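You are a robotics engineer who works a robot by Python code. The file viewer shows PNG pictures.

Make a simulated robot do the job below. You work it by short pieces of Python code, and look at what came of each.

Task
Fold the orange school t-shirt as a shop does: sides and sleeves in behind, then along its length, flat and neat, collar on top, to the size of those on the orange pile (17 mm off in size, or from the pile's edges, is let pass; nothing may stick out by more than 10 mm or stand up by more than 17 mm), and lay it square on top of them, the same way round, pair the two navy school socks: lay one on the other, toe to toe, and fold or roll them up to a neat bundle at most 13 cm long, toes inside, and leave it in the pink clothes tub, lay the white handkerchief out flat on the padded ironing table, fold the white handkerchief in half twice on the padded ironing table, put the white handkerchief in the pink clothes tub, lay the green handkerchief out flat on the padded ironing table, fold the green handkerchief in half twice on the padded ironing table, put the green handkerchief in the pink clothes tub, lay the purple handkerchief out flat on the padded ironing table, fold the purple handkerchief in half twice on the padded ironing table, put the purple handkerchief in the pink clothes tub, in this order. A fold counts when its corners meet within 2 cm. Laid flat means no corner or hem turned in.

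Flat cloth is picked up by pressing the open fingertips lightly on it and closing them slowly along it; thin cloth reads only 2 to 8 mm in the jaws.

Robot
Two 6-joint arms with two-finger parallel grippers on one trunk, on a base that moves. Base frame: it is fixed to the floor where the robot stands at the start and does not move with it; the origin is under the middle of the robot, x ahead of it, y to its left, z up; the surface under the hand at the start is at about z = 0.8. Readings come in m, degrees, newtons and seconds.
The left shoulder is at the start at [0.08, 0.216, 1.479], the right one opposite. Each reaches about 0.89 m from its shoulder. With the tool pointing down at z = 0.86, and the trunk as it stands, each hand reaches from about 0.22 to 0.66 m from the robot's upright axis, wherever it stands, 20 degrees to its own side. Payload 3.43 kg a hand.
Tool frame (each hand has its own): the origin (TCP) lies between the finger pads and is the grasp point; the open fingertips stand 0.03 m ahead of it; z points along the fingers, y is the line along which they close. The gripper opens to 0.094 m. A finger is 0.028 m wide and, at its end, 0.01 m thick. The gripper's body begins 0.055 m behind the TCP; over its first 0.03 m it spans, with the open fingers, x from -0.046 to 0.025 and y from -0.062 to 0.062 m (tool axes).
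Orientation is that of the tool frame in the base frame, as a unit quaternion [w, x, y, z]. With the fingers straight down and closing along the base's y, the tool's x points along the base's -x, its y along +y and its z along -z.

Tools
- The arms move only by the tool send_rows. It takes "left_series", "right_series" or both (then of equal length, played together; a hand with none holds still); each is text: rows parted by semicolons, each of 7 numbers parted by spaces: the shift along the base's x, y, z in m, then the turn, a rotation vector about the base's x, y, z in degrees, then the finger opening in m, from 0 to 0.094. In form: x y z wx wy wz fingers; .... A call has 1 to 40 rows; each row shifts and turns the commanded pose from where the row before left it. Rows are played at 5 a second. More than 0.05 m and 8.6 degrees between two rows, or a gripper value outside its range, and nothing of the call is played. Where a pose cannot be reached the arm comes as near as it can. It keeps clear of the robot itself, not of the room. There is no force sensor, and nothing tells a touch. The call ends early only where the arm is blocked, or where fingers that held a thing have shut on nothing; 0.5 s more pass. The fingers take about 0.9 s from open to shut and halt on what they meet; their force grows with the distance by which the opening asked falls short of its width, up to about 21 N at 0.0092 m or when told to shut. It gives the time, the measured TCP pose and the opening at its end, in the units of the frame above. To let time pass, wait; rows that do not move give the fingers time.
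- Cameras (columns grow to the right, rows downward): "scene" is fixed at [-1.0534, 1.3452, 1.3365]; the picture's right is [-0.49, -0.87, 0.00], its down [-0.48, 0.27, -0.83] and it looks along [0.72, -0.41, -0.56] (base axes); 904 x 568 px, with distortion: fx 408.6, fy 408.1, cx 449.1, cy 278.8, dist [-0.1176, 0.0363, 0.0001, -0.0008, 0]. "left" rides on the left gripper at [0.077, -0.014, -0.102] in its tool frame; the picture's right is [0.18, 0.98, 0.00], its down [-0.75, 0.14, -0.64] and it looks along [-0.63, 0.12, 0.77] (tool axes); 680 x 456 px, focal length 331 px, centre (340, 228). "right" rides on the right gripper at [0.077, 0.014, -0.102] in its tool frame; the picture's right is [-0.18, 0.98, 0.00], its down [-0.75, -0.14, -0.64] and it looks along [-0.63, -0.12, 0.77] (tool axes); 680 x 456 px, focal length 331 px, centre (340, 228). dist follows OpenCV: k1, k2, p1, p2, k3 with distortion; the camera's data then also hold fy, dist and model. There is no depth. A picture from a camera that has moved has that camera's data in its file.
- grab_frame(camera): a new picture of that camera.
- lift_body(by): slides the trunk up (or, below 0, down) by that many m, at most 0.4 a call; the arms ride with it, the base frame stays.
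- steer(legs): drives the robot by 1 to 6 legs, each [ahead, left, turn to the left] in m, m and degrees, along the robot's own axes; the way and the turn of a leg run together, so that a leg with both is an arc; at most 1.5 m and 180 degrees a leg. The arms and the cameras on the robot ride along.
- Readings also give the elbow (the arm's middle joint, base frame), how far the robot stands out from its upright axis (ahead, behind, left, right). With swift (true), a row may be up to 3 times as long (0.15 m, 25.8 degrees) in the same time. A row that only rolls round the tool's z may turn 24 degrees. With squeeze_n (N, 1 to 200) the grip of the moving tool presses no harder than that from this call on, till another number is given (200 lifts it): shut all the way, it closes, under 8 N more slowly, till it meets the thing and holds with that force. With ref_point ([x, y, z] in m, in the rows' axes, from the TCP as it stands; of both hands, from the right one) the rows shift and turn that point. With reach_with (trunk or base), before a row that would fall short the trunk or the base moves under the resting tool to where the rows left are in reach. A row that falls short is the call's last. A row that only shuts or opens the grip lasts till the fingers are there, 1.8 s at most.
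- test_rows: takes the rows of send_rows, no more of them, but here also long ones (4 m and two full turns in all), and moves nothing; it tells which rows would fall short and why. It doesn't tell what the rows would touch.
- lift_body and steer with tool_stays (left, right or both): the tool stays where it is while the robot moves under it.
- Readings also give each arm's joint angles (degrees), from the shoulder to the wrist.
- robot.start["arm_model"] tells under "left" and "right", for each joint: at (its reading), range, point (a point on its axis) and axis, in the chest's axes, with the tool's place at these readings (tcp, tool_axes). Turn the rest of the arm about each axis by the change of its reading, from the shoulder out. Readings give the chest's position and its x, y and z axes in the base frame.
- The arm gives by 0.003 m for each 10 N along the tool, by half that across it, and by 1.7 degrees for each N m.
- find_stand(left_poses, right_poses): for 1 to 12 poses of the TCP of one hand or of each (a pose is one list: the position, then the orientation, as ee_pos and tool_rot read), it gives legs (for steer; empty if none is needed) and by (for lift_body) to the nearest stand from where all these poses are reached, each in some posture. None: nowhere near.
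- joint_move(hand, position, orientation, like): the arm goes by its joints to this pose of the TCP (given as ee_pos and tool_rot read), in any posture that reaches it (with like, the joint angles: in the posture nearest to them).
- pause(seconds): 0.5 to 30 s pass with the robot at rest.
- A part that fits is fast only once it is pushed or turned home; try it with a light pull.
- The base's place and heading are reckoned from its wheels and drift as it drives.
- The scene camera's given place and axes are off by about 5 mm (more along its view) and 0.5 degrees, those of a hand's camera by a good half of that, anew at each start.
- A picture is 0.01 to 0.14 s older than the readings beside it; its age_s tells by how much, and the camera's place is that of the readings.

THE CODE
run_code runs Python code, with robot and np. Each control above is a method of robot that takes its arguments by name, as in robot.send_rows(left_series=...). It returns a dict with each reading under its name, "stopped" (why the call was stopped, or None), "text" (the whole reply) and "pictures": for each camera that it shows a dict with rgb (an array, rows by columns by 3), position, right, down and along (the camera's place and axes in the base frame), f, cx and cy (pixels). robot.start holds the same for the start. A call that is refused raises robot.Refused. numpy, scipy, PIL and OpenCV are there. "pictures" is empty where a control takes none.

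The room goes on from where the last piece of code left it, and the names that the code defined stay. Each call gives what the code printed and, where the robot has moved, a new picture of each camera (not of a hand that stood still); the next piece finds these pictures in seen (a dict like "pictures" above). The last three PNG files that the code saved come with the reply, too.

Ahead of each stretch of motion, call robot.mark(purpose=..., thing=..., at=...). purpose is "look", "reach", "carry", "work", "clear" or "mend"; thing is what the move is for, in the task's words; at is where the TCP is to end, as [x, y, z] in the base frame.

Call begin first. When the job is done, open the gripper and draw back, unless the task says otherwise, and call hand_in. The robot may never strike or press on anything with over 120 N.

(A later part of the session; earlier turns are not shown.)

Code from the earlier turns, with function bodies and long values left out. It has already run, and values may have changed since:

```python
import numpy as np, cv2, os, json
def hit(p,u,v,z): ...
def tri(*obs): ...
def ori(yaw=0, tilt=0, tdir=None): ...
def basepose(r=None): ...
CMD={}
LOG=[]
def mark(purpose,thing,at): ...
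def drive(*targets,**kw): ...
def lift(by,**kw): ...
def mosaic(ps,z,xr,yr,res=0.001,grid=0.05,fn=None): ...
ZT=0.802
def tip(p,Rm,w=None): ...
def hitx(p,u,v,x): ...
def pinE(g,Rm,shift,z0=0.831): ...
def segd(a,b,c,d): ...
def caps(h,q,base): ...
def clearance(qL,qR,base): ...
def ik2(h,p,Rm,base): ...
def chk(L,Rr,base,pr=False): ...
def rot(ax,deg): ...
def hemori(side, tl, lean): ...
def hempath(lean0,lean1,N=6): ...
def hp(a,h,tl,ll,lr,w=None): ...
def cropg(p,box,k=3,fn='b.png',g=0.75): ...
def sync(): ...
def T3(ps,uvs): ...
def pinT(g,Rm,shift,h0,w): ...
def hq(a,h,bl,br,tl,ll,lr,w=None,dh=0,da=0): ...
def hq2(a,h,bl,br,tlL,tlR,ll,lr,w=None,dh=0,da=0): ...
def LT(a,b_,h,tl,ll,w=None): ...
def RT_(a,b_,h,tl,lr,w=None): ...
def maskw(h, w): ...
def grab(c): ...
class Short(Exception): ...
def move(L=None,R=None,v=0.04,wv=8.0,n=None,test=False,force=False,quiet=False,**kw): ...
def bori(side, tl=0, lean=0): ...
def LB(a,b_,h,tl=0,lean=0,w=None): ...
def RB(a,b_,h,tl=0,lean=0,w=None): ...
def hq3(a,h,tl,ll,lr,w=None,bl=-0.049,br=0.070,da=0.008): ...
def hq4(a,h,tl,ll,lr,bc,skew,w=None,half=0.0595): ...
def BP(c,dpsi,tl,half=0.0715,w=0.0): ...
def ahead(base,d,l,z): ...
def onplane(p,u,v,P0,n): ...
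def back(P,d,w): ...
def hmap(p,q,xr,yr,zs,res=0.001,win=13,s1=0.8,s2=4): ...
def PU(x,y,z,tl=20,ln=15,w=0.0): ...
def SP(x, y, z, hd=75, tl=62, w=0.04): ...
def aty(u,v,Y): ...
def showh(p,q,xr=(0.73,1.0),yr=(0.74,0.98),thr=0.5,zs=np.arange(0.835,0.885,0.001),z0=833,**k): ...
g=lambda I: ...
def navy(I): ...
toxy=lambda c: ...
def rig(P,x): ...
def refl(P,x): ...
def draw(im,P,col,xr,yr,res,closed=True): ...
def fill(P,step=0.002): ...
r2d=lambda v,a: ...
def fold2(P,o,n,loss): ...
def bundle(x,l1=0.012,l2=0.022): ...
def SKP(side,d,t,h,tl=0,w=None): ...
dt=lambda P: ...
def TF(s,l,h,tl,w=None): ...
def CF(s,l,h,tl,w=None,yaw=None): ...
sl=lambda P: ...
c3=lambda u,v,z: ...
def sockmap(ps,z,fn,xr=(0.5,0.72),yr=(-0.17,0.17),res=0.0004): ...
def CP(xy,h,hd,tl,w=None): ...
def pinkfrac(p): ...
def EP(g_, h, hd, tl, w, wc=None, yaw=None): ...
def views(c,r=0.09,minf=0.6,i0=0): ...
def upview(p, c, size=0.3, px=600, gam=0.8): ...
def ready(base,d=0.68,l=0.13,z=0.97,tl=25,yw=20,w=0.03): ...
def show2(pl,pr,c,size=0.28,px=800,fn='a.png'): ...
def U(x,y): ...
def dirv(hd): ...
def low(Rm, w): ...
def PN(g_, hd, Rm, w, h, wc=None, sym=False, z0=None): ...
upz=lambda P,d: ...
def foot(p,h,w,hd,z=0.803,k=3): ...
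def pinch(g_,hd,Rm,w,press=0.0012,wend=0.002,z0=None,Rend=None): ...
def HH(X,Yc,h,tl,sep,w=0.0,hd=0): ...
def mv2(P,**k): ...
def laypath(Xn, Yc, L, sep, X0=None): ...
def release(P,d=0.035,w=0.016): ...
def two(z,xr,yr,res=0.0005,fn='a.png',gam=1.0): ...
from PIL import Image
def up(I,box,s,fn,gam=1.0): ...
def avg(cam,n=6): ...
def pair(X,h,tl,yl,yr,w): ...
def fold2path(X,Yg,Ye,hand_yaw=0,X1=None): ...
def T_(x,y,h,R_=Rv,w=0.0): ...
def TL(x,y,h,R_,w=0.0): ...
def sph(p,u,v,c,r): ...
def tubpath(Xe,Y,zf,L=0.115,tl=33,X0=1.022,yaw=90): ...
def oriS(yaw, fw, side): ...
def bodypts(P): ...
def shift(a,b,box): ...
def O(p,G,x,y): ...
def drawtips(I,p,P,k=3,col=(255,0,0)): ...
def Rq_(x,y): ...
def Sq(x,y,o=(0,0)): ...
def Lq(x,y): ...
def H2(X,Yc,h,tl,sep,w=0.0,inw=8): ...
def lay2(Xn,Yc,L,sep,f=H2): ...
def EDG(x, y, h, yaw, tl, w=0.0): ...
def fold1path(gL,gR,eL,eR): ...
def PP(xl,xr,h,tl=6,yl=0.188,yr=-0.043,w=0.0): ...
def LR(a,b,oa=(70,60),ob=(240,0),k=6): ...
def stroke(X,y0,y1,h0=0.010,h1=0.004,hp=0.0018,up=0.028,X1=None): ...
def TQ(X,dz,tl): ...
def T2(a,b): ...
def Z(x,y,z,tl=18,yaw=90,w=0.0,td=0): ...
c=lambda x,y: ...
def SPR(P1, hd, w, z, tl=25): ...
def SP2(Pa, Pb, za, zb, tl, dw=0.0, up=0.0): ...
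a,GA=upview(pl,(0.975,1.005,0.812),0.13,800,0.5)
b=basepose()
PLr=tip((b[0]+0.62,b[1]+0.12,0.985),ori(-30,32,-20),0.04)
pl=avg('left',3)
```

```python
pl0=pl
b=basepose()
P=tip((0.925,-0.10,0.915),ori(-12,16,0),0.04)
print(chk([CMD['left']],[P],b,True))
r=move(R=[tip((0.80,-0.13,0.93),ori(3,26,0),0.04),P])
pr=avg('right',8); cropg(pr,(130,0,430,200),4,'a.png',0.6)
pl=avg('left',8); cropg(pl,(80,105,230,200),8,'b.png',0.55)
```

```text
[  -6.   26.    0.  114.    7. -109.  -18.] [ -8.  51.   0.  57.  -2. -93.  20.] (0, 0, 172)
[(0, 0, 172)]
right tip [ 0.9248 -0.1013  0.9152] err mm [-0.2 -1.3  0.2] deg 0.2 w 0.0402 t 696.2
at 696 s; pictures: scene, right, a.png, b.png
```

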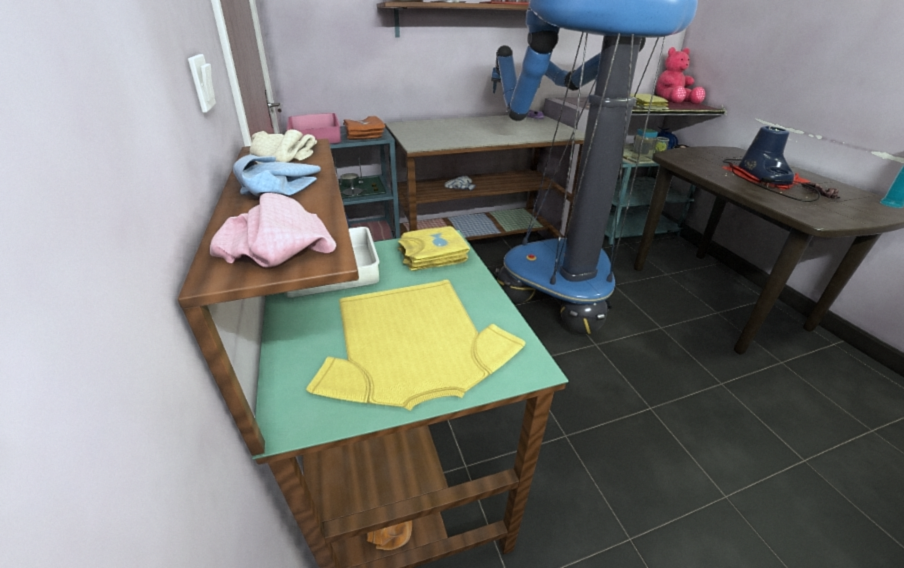

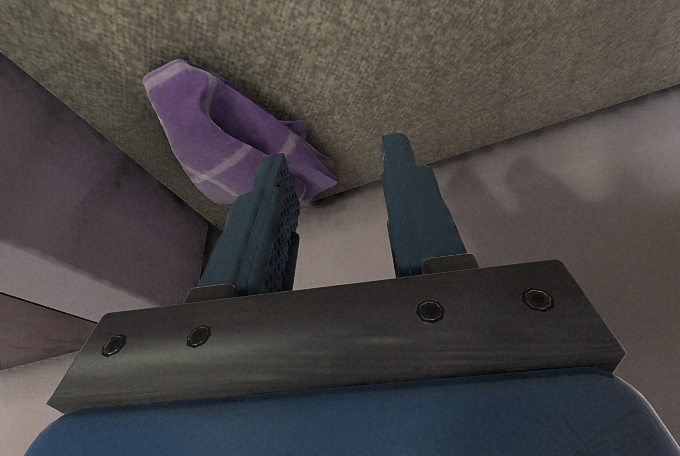

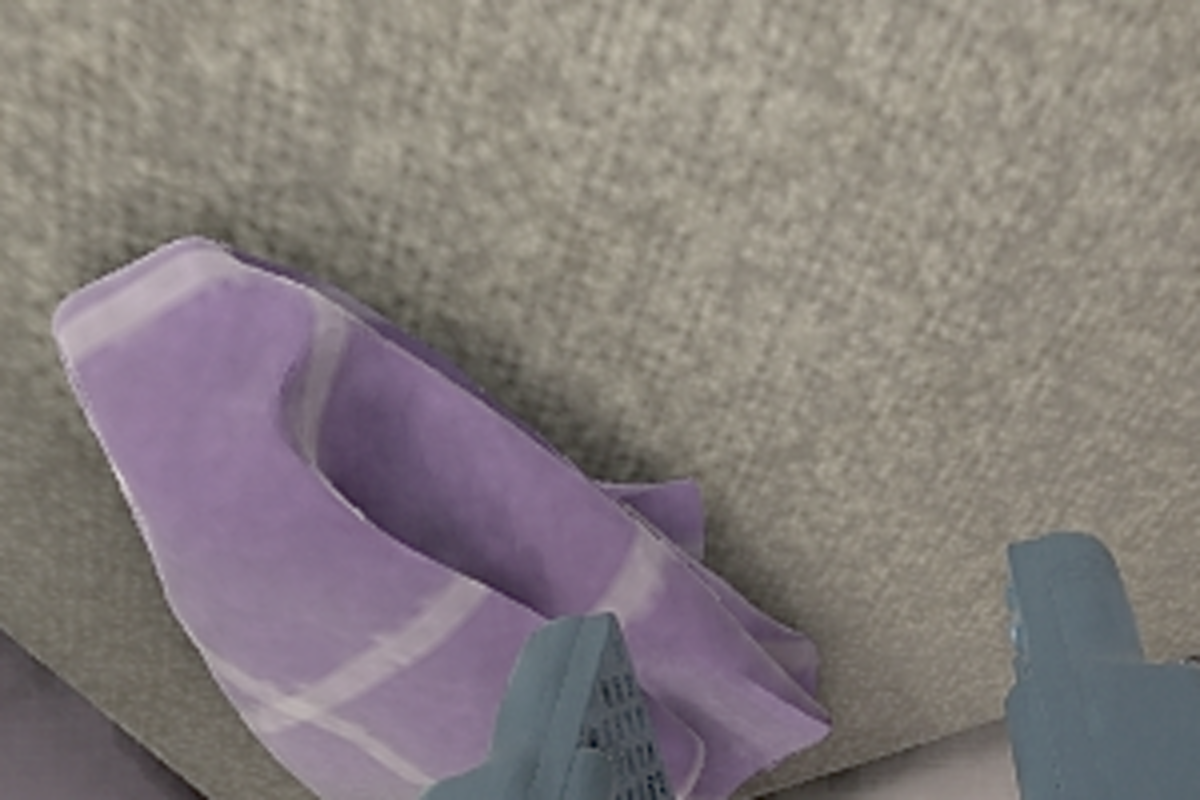

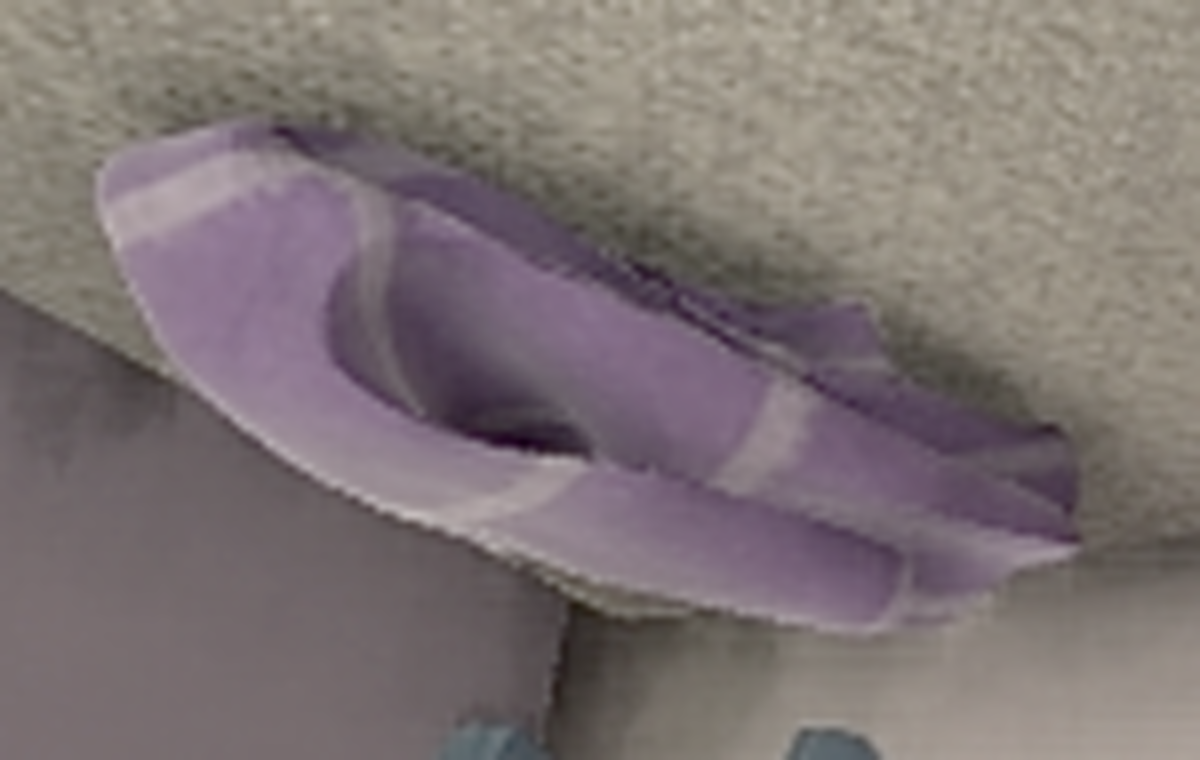

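```python
cl=lambda x,y:(pl,80+x/8-0.44,105+y/8-0.44); cr=lambda x,y:(pr,130+x/4-0.38,y/4-0.38)
for nm,a,b_ in [('corner',(862,303),(695,480)),('tip low',(1062,425),(812,635)),('tip top',(1080,545),(831,728)),('stripe ridge',(795,380),(655,540)),('apex',(262,120),(195,238)),('inner stripe',(565,462),(478,585)),('corner base',(735,305),(600,483)),('corner base2',(890,365),(703,560))]:
    X,e=tri(cl(*a),cr(*b_)); print(nm,X.round(4),e)
a,GA=upview(pl,(0.965,-0.14,0.815),0.10,700,0.5); bb,GB=upview(pr,(0.965,-0.14,0.815),0.10,700,0.5); Image.fromarray(np.hstack([a,bb])).save('a.png')
mosaic([pr],0.806,(0.85,1.08),(-0.30,-0.07),res=0.0003,grid=0.02,fn='b.png');
```

```text
corner [ 0.9682 -0.1372  0.8008] [array([-0.3, -0.3]), array([0.4, 0.4])]
tip low [ 1.0159 -0.133   0.8   ] [array([0.2, 0.2]), array([-0.3, -0.3])]
tip top [ 1.0261 -0.1344  0.8196] [array([ 0., -0.]), array([-0.,  0.])]
stripe ridge [ 0.9656 -0.1455  0.8164] [array([0.1, 0. ]), array([-0.2, -0.1])]
apex [ 0.8925 -0.1843  0.8046] [array([-2.4, -0.9]), array([4.2, 2.1])]
inner stripe [ 0.9441 -0.1681  0.8396] [array([-0.1, -0.1]), array([0.2, 0.1])]
corner base [ 0.957  -0.1523  0.8055] [array([0.1, 0.1]), array([-0.2, -0.1])]
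corner base2 [ 0.9838 -0.144   0.8033] [array([0.1, 0.1]), array([-0.2, -0.2])]
at 696 s; pictures: a.png, b.png
```

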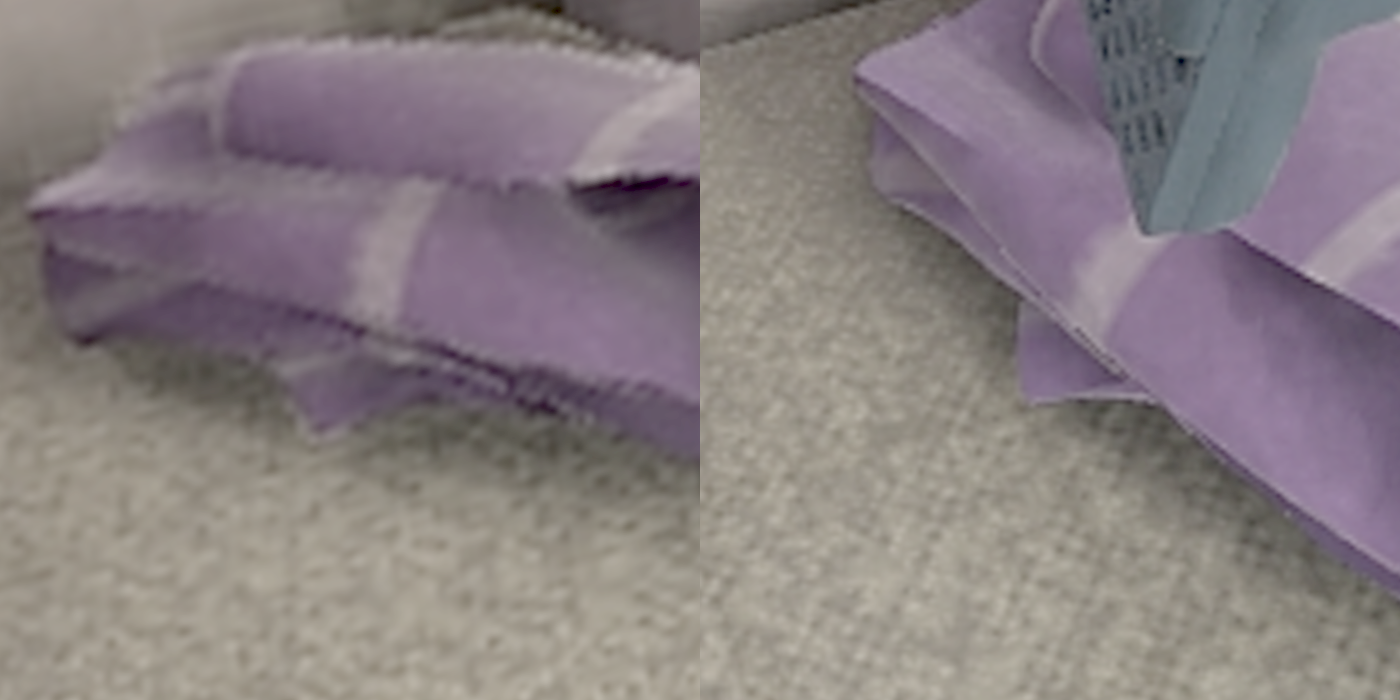

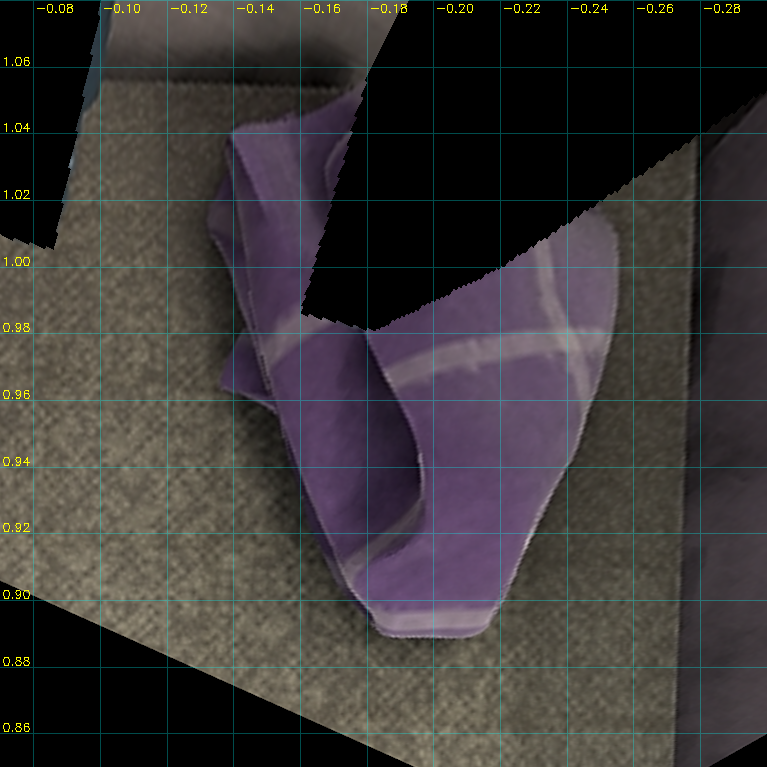

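```python
print(LOG[-1][:700])
def CF(Pb,hd_,w,h,tl,wc=None):
    # near corner of the -y finger (its middle) at Pb, height h
    R_=ori(hd_,tl,hd_); c=np.r_[Pb,ZT+h]+dirv(hd_+90)*(w/2+0.005); return tip(c-0.012*R_[:,0],R_,w if wc is None else wc)
b=basepose()
for cz in (1.27,1.24,1.21):
    for tl in (25,32,40):
        print(cz,tl,chk([upz(CMD['left'],cz-1.27)],[CF((0.968,-0.14),15,0.036,0,tl)],(*b[:3],cz),True))
```

```text
clock: 696.2
left_ee_pos: [0.7876, -0.0132, 1.0106]
left_tool_rot: [0.272, 0.341, 0.898, -0.053]
left_width: 0.0403
left_joint angles: [-6.5, 26.3, 0.0, 114.6, 7.2, -109.2, -18.3]
left_elbow: [0.478, 0.119, 0.962]
right_ee_pos: [0.8734, -0.2957, 0.944]
right_tool_rot: [0.14, 0.21, 0.967, -0.001]
right_width: 0.0402
right_joint angles: [-8.4, 51.2, 0.0, 57.8, -2.4, -93.1, 19.9]
right_elbow: [0.507, -0.261, 1.072]
right joints allow a turn about the tool's z of: [150.0, -190.0]
trunk travel left (down, up): [-0.602, 0.238]
robot x, y, heading: [0.1683, -0.0089, -12.7]
stands out: [0.78, 0.38, 0.36, 0.37]
chest position: [0.1703, -0.011, 1.2702]
chest axes: [[0.9761, -0.2173, 0.0], [0.2173, 0.9
[  -6.   26.    0.  115.    7. -109.  -18.] [ -5.  56.   0.  26.   5. -58. -12.] (0, 0, 204)
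1.27 25 [(0, 0, 204)]
[  -6.   26.    0.  115.    7. -109.  -18.] [ -4.  47.   0.  43.   7. -58. -13.] (0, 0, 212)
1.27 32 [(0, 0, 212)]
[  -6.   26.    0.  115.    7. -109.  -18.] [ -4.  40.   0.  52.   9. -53. -14.] (0, 0, 222)
1.27 40 [(0, 0, 222)]
[  -6.   26.    0.  115.    7. -109.  -18.] [ -5.  54.   0.  37.   5. -66. -12.] (0, 0, 204)
1.24 25 [(0, 0, 204)]
[  -6.   26.    0.  115.    7. -109.  -18.] [ -4.  46.   0.  49.   6. -64. -12.] (0, 0, 209)
1.24 32 [(0, 0, 209)]
[  -6.   26.    0.  115.    7. -109.  -18.] [ -4.  40.   0.  58.   9. -58. -13.] (0, 0, 217)
1.24 40 [(0, 0, 217)]
[  -6.   26.    0.  115.    7. -109.  -18.] [ -5.  53.   0.  43.   5. -72. -11.] (0, 0, 203)
1.21 25 [(0, 0, 203)]
[  -6.   26.    0.  115.    7. -109.  -18.] [ -4.  46.   0.  54.   6. -69. -12.] (0, 0, 208)
1.21 32 [(0, 0, 208)]
[  -6.   26.    0.  115.    7. -109.  -18.] [ -4.  40.   0.  63.   8. -63. -12.] (0, 0, 214)
1.21 40 [(0, 0, 214)]
at 696 s; pictures: none, as the robot has not moved
```

```python
P=CF((0.966,-0.132),15,0.036,0.035,28)
r=move(R=[P])
pr1=pr; pr=avg('right',6)
mosaic([pr],0.804,(0.92,1.05),(-0.20,-0.07),res=0.0002,grid=0.01,fn='b.png'); cropg(pr,(200,40,400,200),5,'a.png',0.55)
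```

```text
right tip [ 0.9706 -0.1091  0.8424] err mm [ 0.3 -2.2 -0.2] deg 0.2 w 0.0371 t 697.6
at 698 s; pictures: scene, right, b.png, a.png
```

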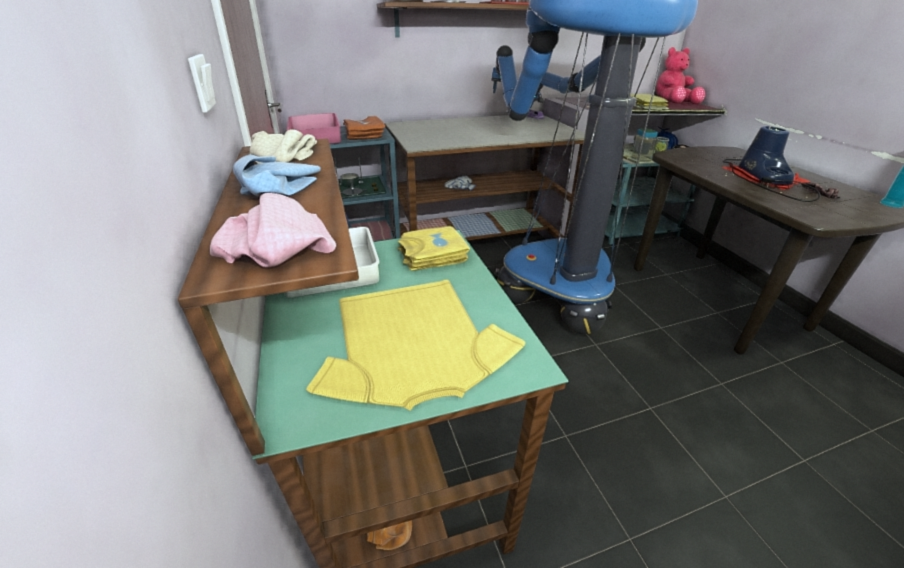

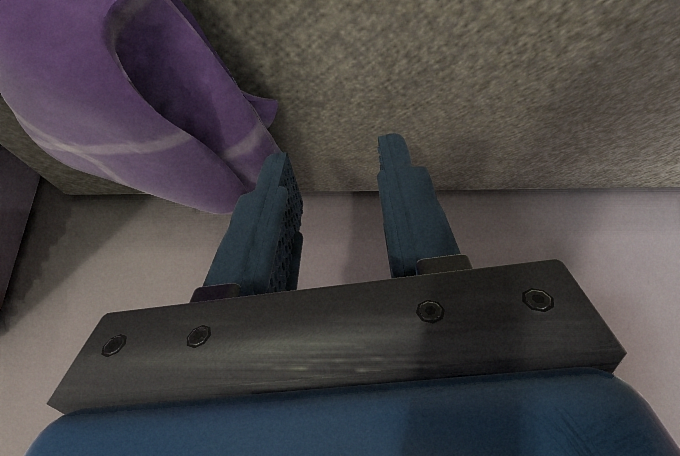

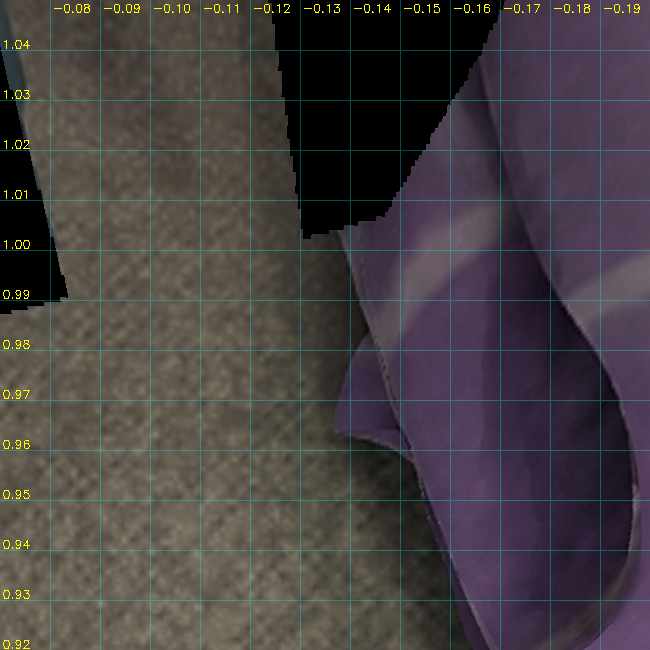

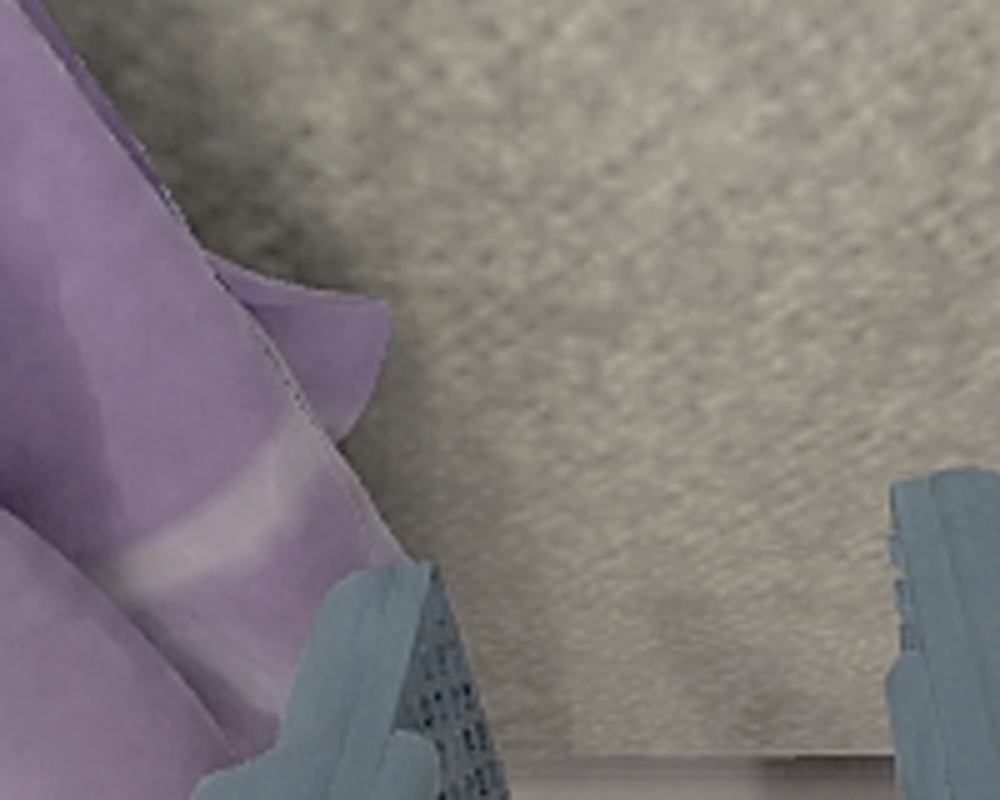

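```python
mark('work','purple handkerchief',(0.945,-0.075,0.83))
W=[CF((0.966,-0.134),15,0.036,0.008,28),CF((0.9665,-0.140),15,0.036,0.003,28),CF((0.9665,-0.140),15,0.036,-0.0012,28),CF((0.948,-0.098),15,0.036,-0.0012,27),CF((0.948,-0.100),15,0.036,0.03,27)]
r=move(R=W,n=[2,1,2,5,2])
pr=avg('right',6);pl=avg('left',4)
mosaic([pr],0.804,(0.88,1.05),(-0.22,-0.05),res=0.00025,grid=0.01,fn='b.png'); cropg(pl,(80,105,260,200),7,'a.png',0.55)
```

```text
right tip [ 0.9521 -0.077   0.8368] err mm [-0.2 -2.1 -0.7] deg 0.3 w 0.0371 t 700.4
at 700 s; pictures: scene, right, b.png, a.png
```

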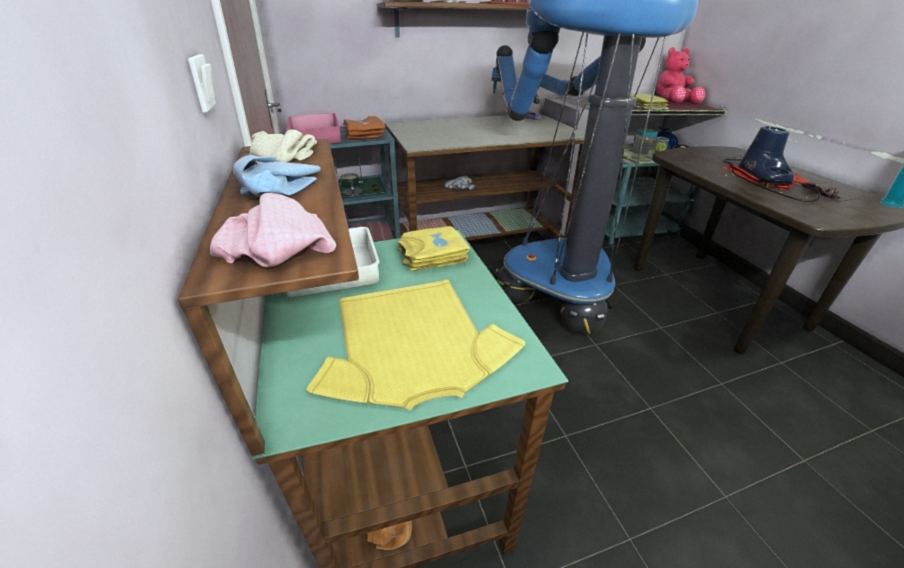

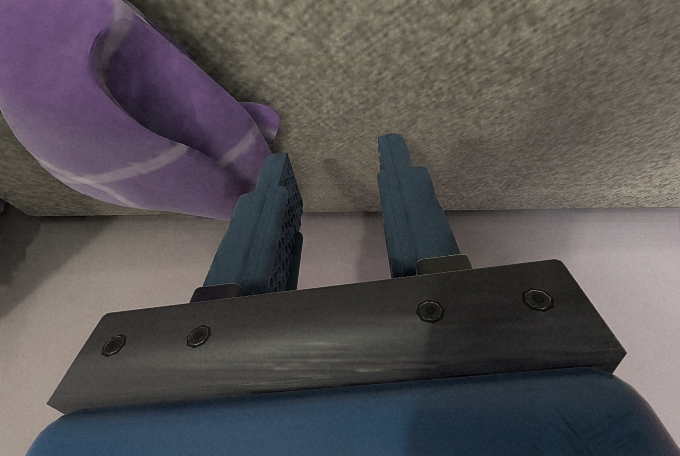

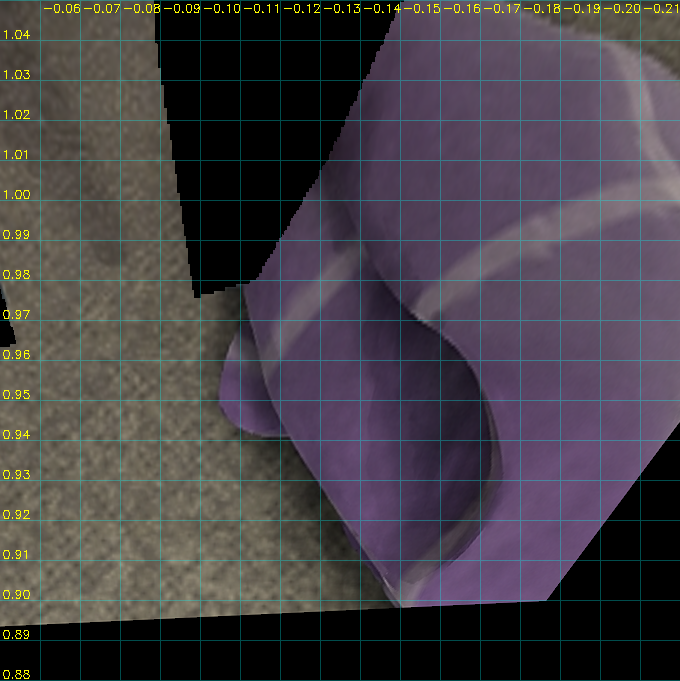

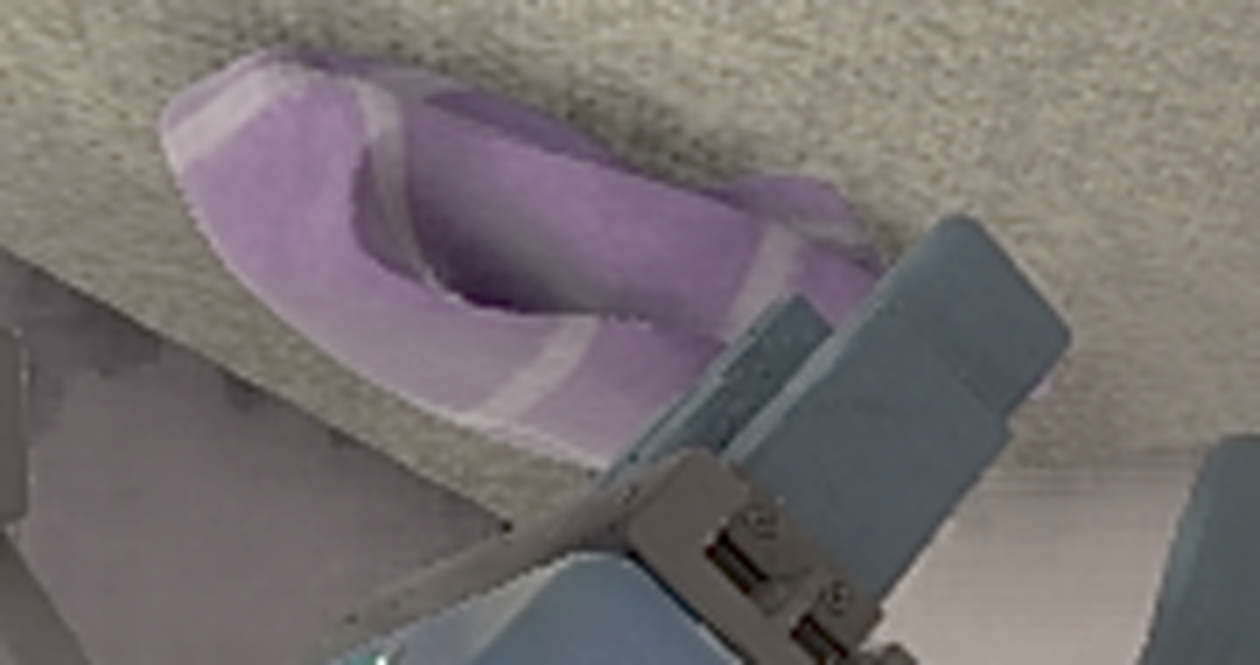

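```python
mark('reach','purple handkerchief',(0.99,-0.14,0.85))
P=tip((0.995,-0.135,0.905),ori(0,27,0),0.06)
print(chk([CMD['left']],[P],basepose(),True))
r=move(R=[P])
pr=avg('right',8);pl=avg('left',6)
cropg(pr,(220,0,460,180),5,'b.png',0.55); cropg(pl,(80,105,260,200),7,'a.png',0.55)
```

```text
[  -6.   26.    0.  115.    7. -109.  -18.] [ -5.  57.   0.  42.  -2. -72.   5.] (0, 0, 201)
[(0, 0, 201)]
right tip [ 0.995  -0.1375  0.9043] err mm [-0.  -2.7 -0.7] deg 0.4 w 0.0602 t 701.5
at 701 s; pictures: scene, right, b.png, a.png
```

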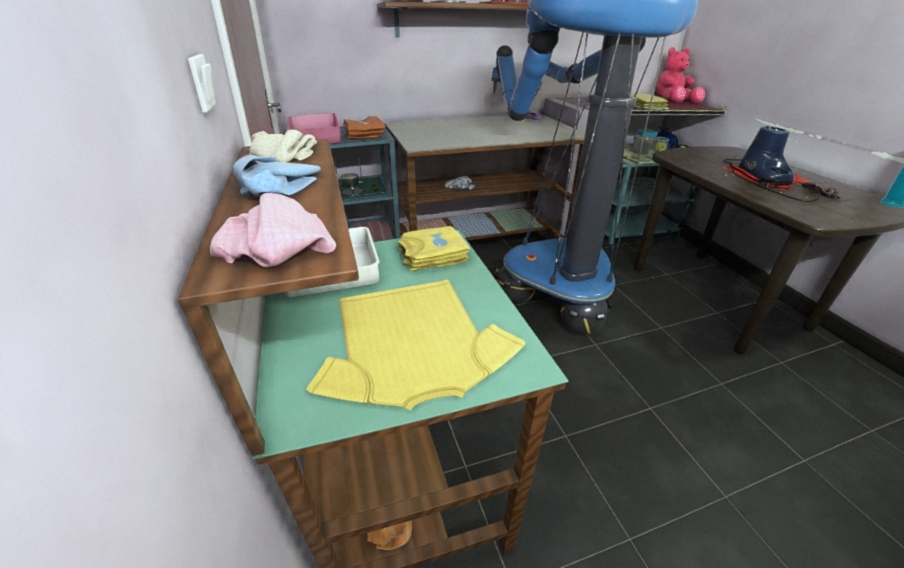

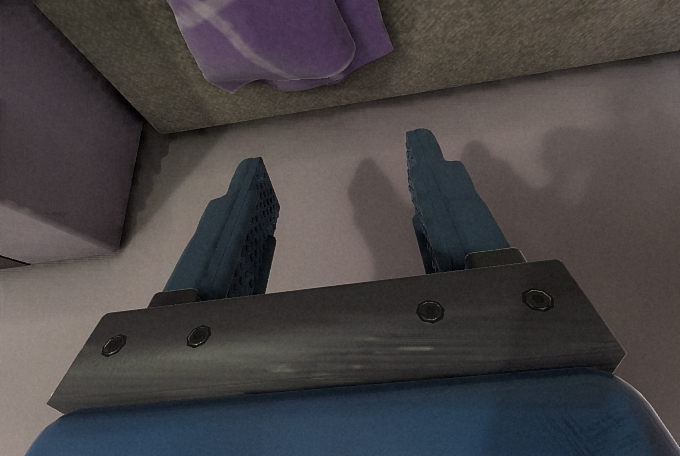

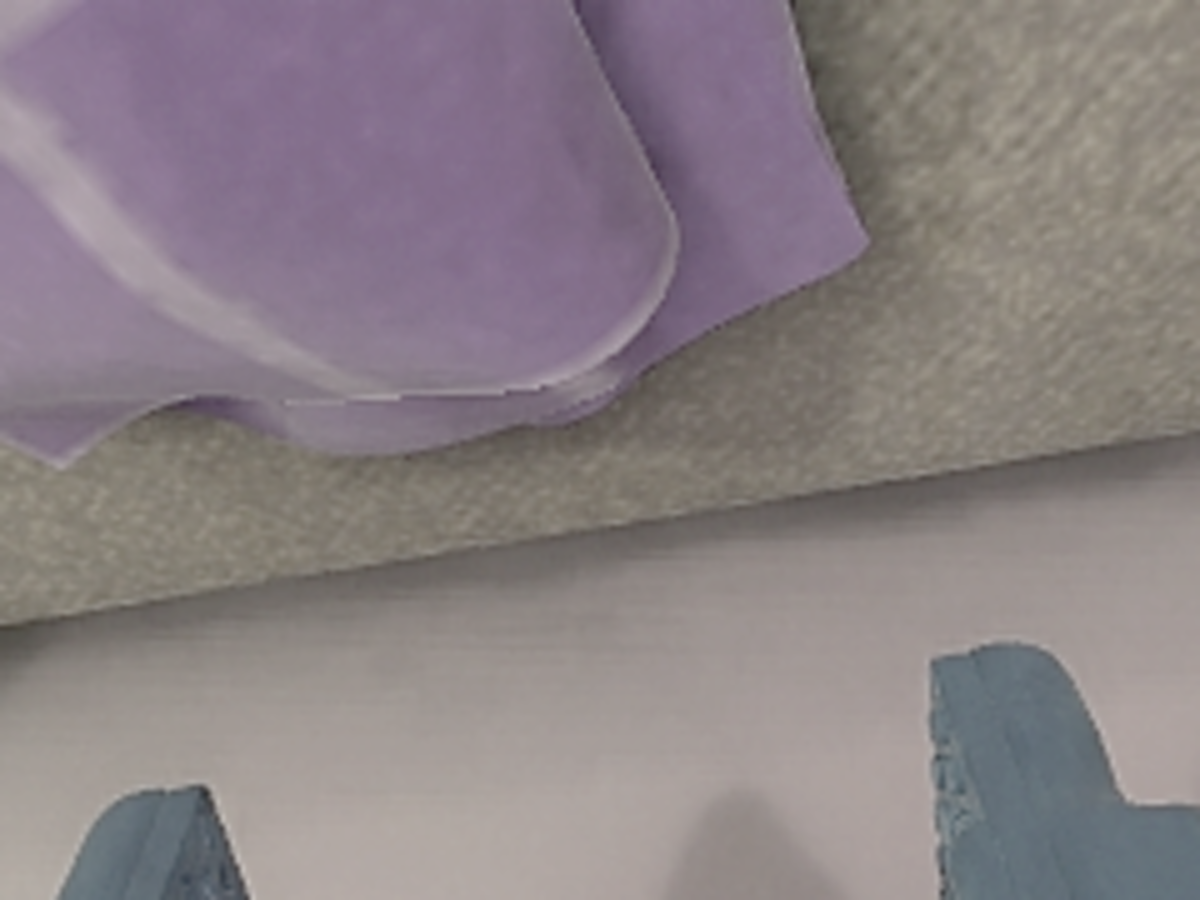

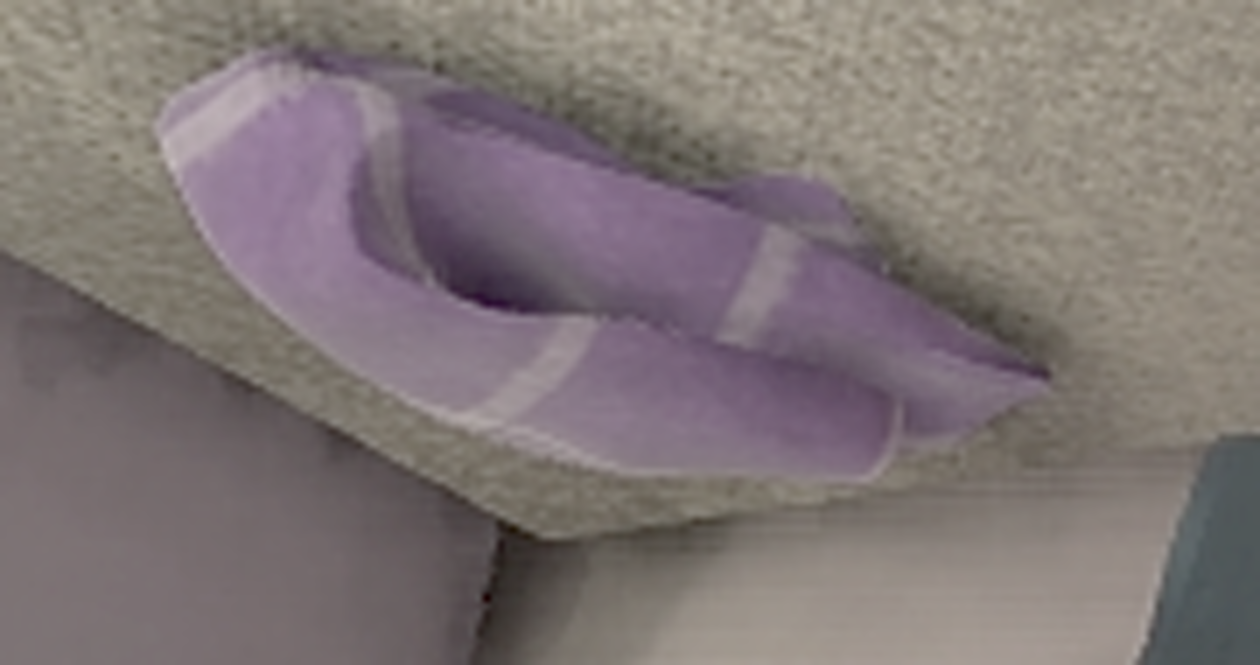

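```python
pr=avg('right',12)
cropg(pr,(160,0,320,110),8,'b.png',0.5)
for z in (0.803,0.81,0.82,0.83,0.84): print(z,hit(pr,232,93,z).round(4),hit(pr,292,78.5,z).round(4),hit(pr,355,47,z).round(4))
print(tri((pl,80+620/7,105+470/7),(pr,292,78.5)), tri((pl,80+490/7,105+425/7),(pr,208,12)))
mosaic([pr],0.82,(0.92,1.06),(-0.24,-0.08),res=0.0002,grid=0.01,fn='a.png');
```

```text
0.803 [ 1.0269 -0.2103  0.803 ] [ 1.0251 -0.1668  0.803 ] [ 1.0117 -0.1224  0.803 ]
0.81 [ 1.0208 -0.207   0.81  ] [ 1.0191 -0.1652  0.81  ] [ 1.0062 -0.1225  0.81  ]
0.82 [ 1.0121 -0.2023  0.82  ] [ 1.0105 -0.1629  0.82  ] [ 0.9983 -0.1226  0.82  ]
0.83 [ 1.0034 -0.1976  0.83  ] [ 1.0018 -0.1605  0.83  ] [ 0.9904 -0.1226  0.83  ]
0.84 [ 0.9946 -0.1929  0.84  ] [ 0.9932 -0.1582  0.84  ] [ 0.9825 -0.1227  0.84  ]
(array([ 0.9752, -0.1578,  0.8482]), [array([4.8, 5.2]), array([-10. , -17.6])]) (array([ 0.9558, -0.184 ,  0.835 ]), [array([-1.2, -0.7]), array([3.3, 3.3])])
at 701 s; pictures: b.png, a.png
```

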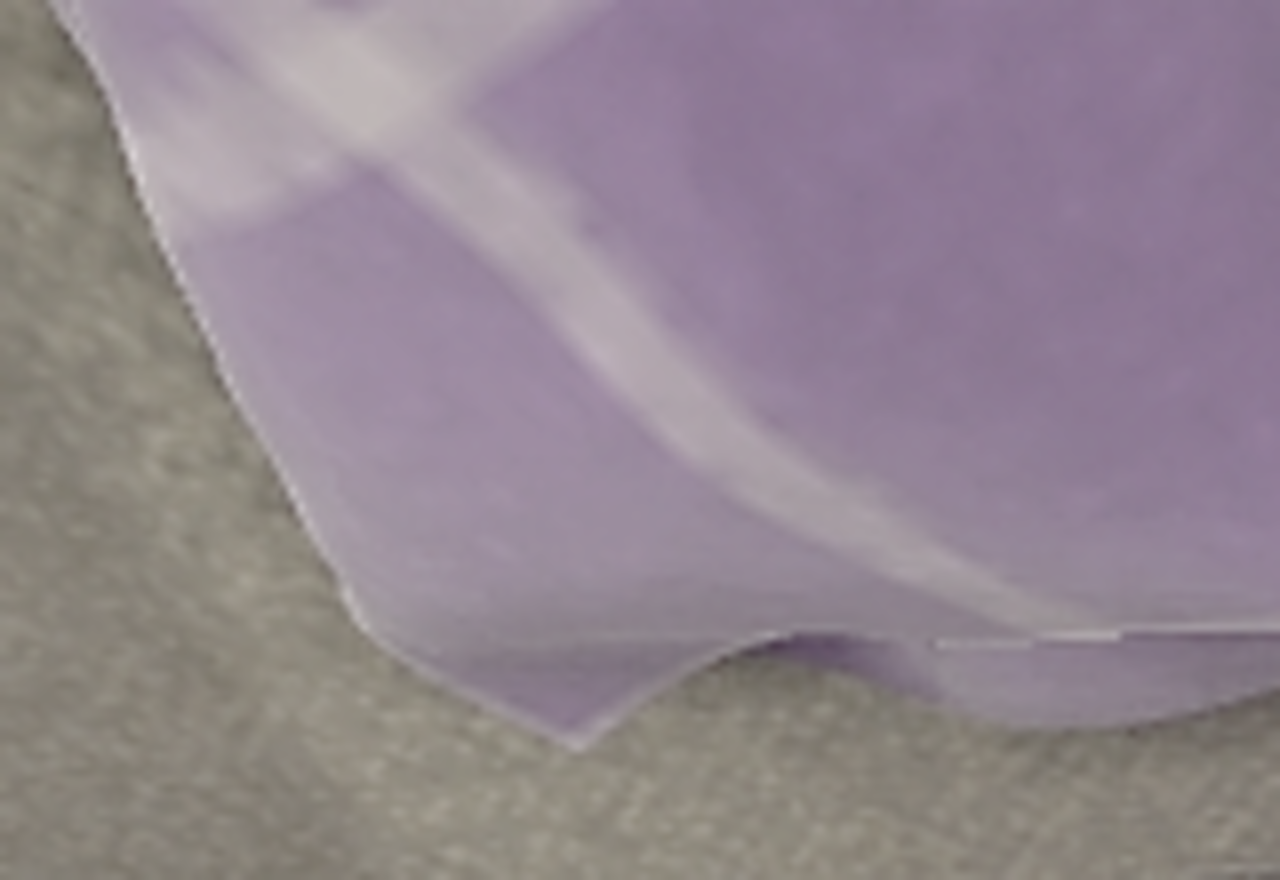

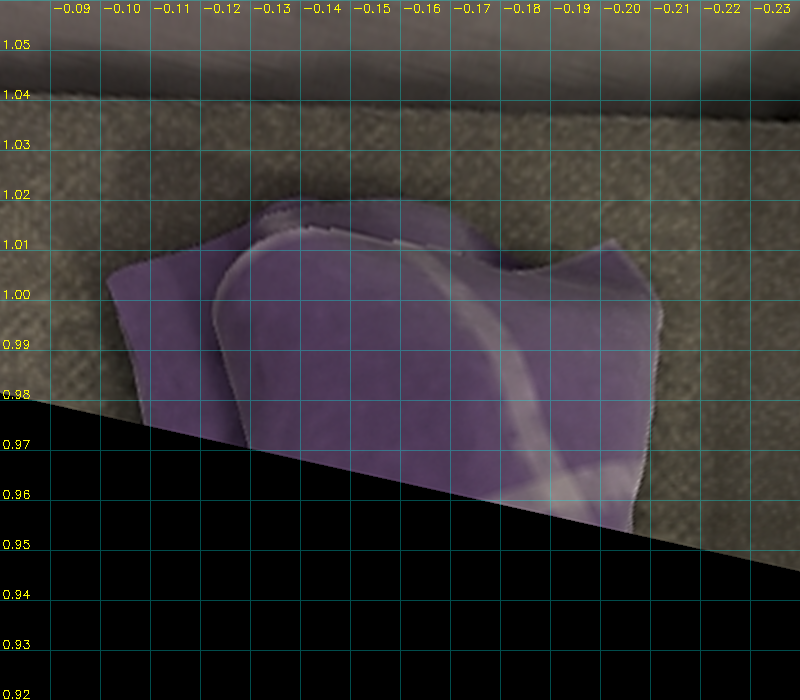

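```python
print(hitx(pr,120,250,1.058),hitx(pr,142,125,1.058),hit(pr,160,133,ZT),hit(pr,35,10,ZT))
def CN(Pi,hd_,w,h,tl,wc=None):
    # inner (+y) finger's face, near corner, at Pi; other finger toward hd-90
    R_=ori(hd_,tl,hd_); c=np.r_[Pi,ZT+h]-dirv(hd_+90)*(w/2); return tip(c-0.012*R_[:,0],R_,w if wc is None else wc)
b=basepose()
for tl in (33,37,41):
    P=CN((1.008,-0.194),-15,0.034,0,tl); bb=bodypts(P); print(tl,chk([CMD['left']],[P],b,True),bb[:,1].min().round(3),bb[:,2].min().round(3),(P[0]+P[1]@[0.077,0.014,-0.102]).round(3))
```

```text
[ 1.058  -0.3041  0.8941] [ 1.058  -0.3058  0.7828] [ 1.0512 -0.2819  0.802 ] [ 0.9531 -0.2816  0.802 ]
[  -6.   26.    0.  115.    7. -109.  -18.] [ -1.  61.   0.  12. -13. -41.  23.] (0, 9, 235)
33 [(0, 9, 235)] -0.271 0.866 [ 0.885 -0.164  0.877]
[  -6.   26.    0.  115.    7. -109.  -18.] [ -1.  61.   0.  12. -16. -38.  26.] (0, 1, 231)
37 [(0, 1, 231)] -0.269 0.862 [ 0.88  -0.163  0.868]
[  -6.   26.    0.  115.    7. -109.  -18.] [ -2.  52.   0.  28. -16. -42.  25.] (0, 0, 232)
41 [(0, 0, 232)] -0.267 0.858 [ 0.876 -0.162  0.859]
at 701 s; pictures: none, as the robot has not moved
```

```python
pr1=pr
mark('reach','purple handkerchief',(1.0,-0.2,0.83))
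P=CN((1.0,-0.192),-15,0.036,0.098,33)
print(chk([CMD['left']],[P],basepose(),True), chk([upz(CMD['left'],-0.05)],[CN((1.008,-0.194),-15,0.034,0,33)],(*b[:3],1.22),True))
r=move(R=[P]); pr2=avg('right',6)
r=lift(-0.05)
pr=avg('right',8)
cropg(pr2,(230,0,450,165),5,'a.png',0.5);cropg(pr,(230,20,450,185),5,'b.png',0.5)
```

```text
[  -6.   26.    0.  115.    7. -109.  -18.] [ -1.  54.   0.  46.  -9. -68.  17.] (0, 0, 234)
[  -6.   26.    0.  115.    7. -109.  -18.] [ -1.  58.   0.  29. -10. -55.  19.] (0, 0, 234)
[(0, 0, 234)] [(0, 0, 234)]
right tip [ 1.0053 -0.2134  0.9061] err mm [ 0.2 -1.4 -0.5] deg 0.2 w 0.0362 t 702.6
left [0.772  0.1567 0.9611] z-axis [ 0.502 -0.177 -0.846] yaw -27.7 w 0.0403 q [-6.4, 26.3, 0.0, 114.6, 7.2, -109.3, -18.3]
right [ 0.9898 -0.2091  0.8824] z-axis [ 0.53  -0.139 -0.837] yaw -15.1 w 0.0362 q [-1.0, 53.7, 0.0, 46.3, -9.1, -68.0, 16.9]
base [ 0.1687  0.0259 -0.2     1.2201] t 703.8 stopped None
at 704 s; pictures: scene, right, left, a.png, b.png
```

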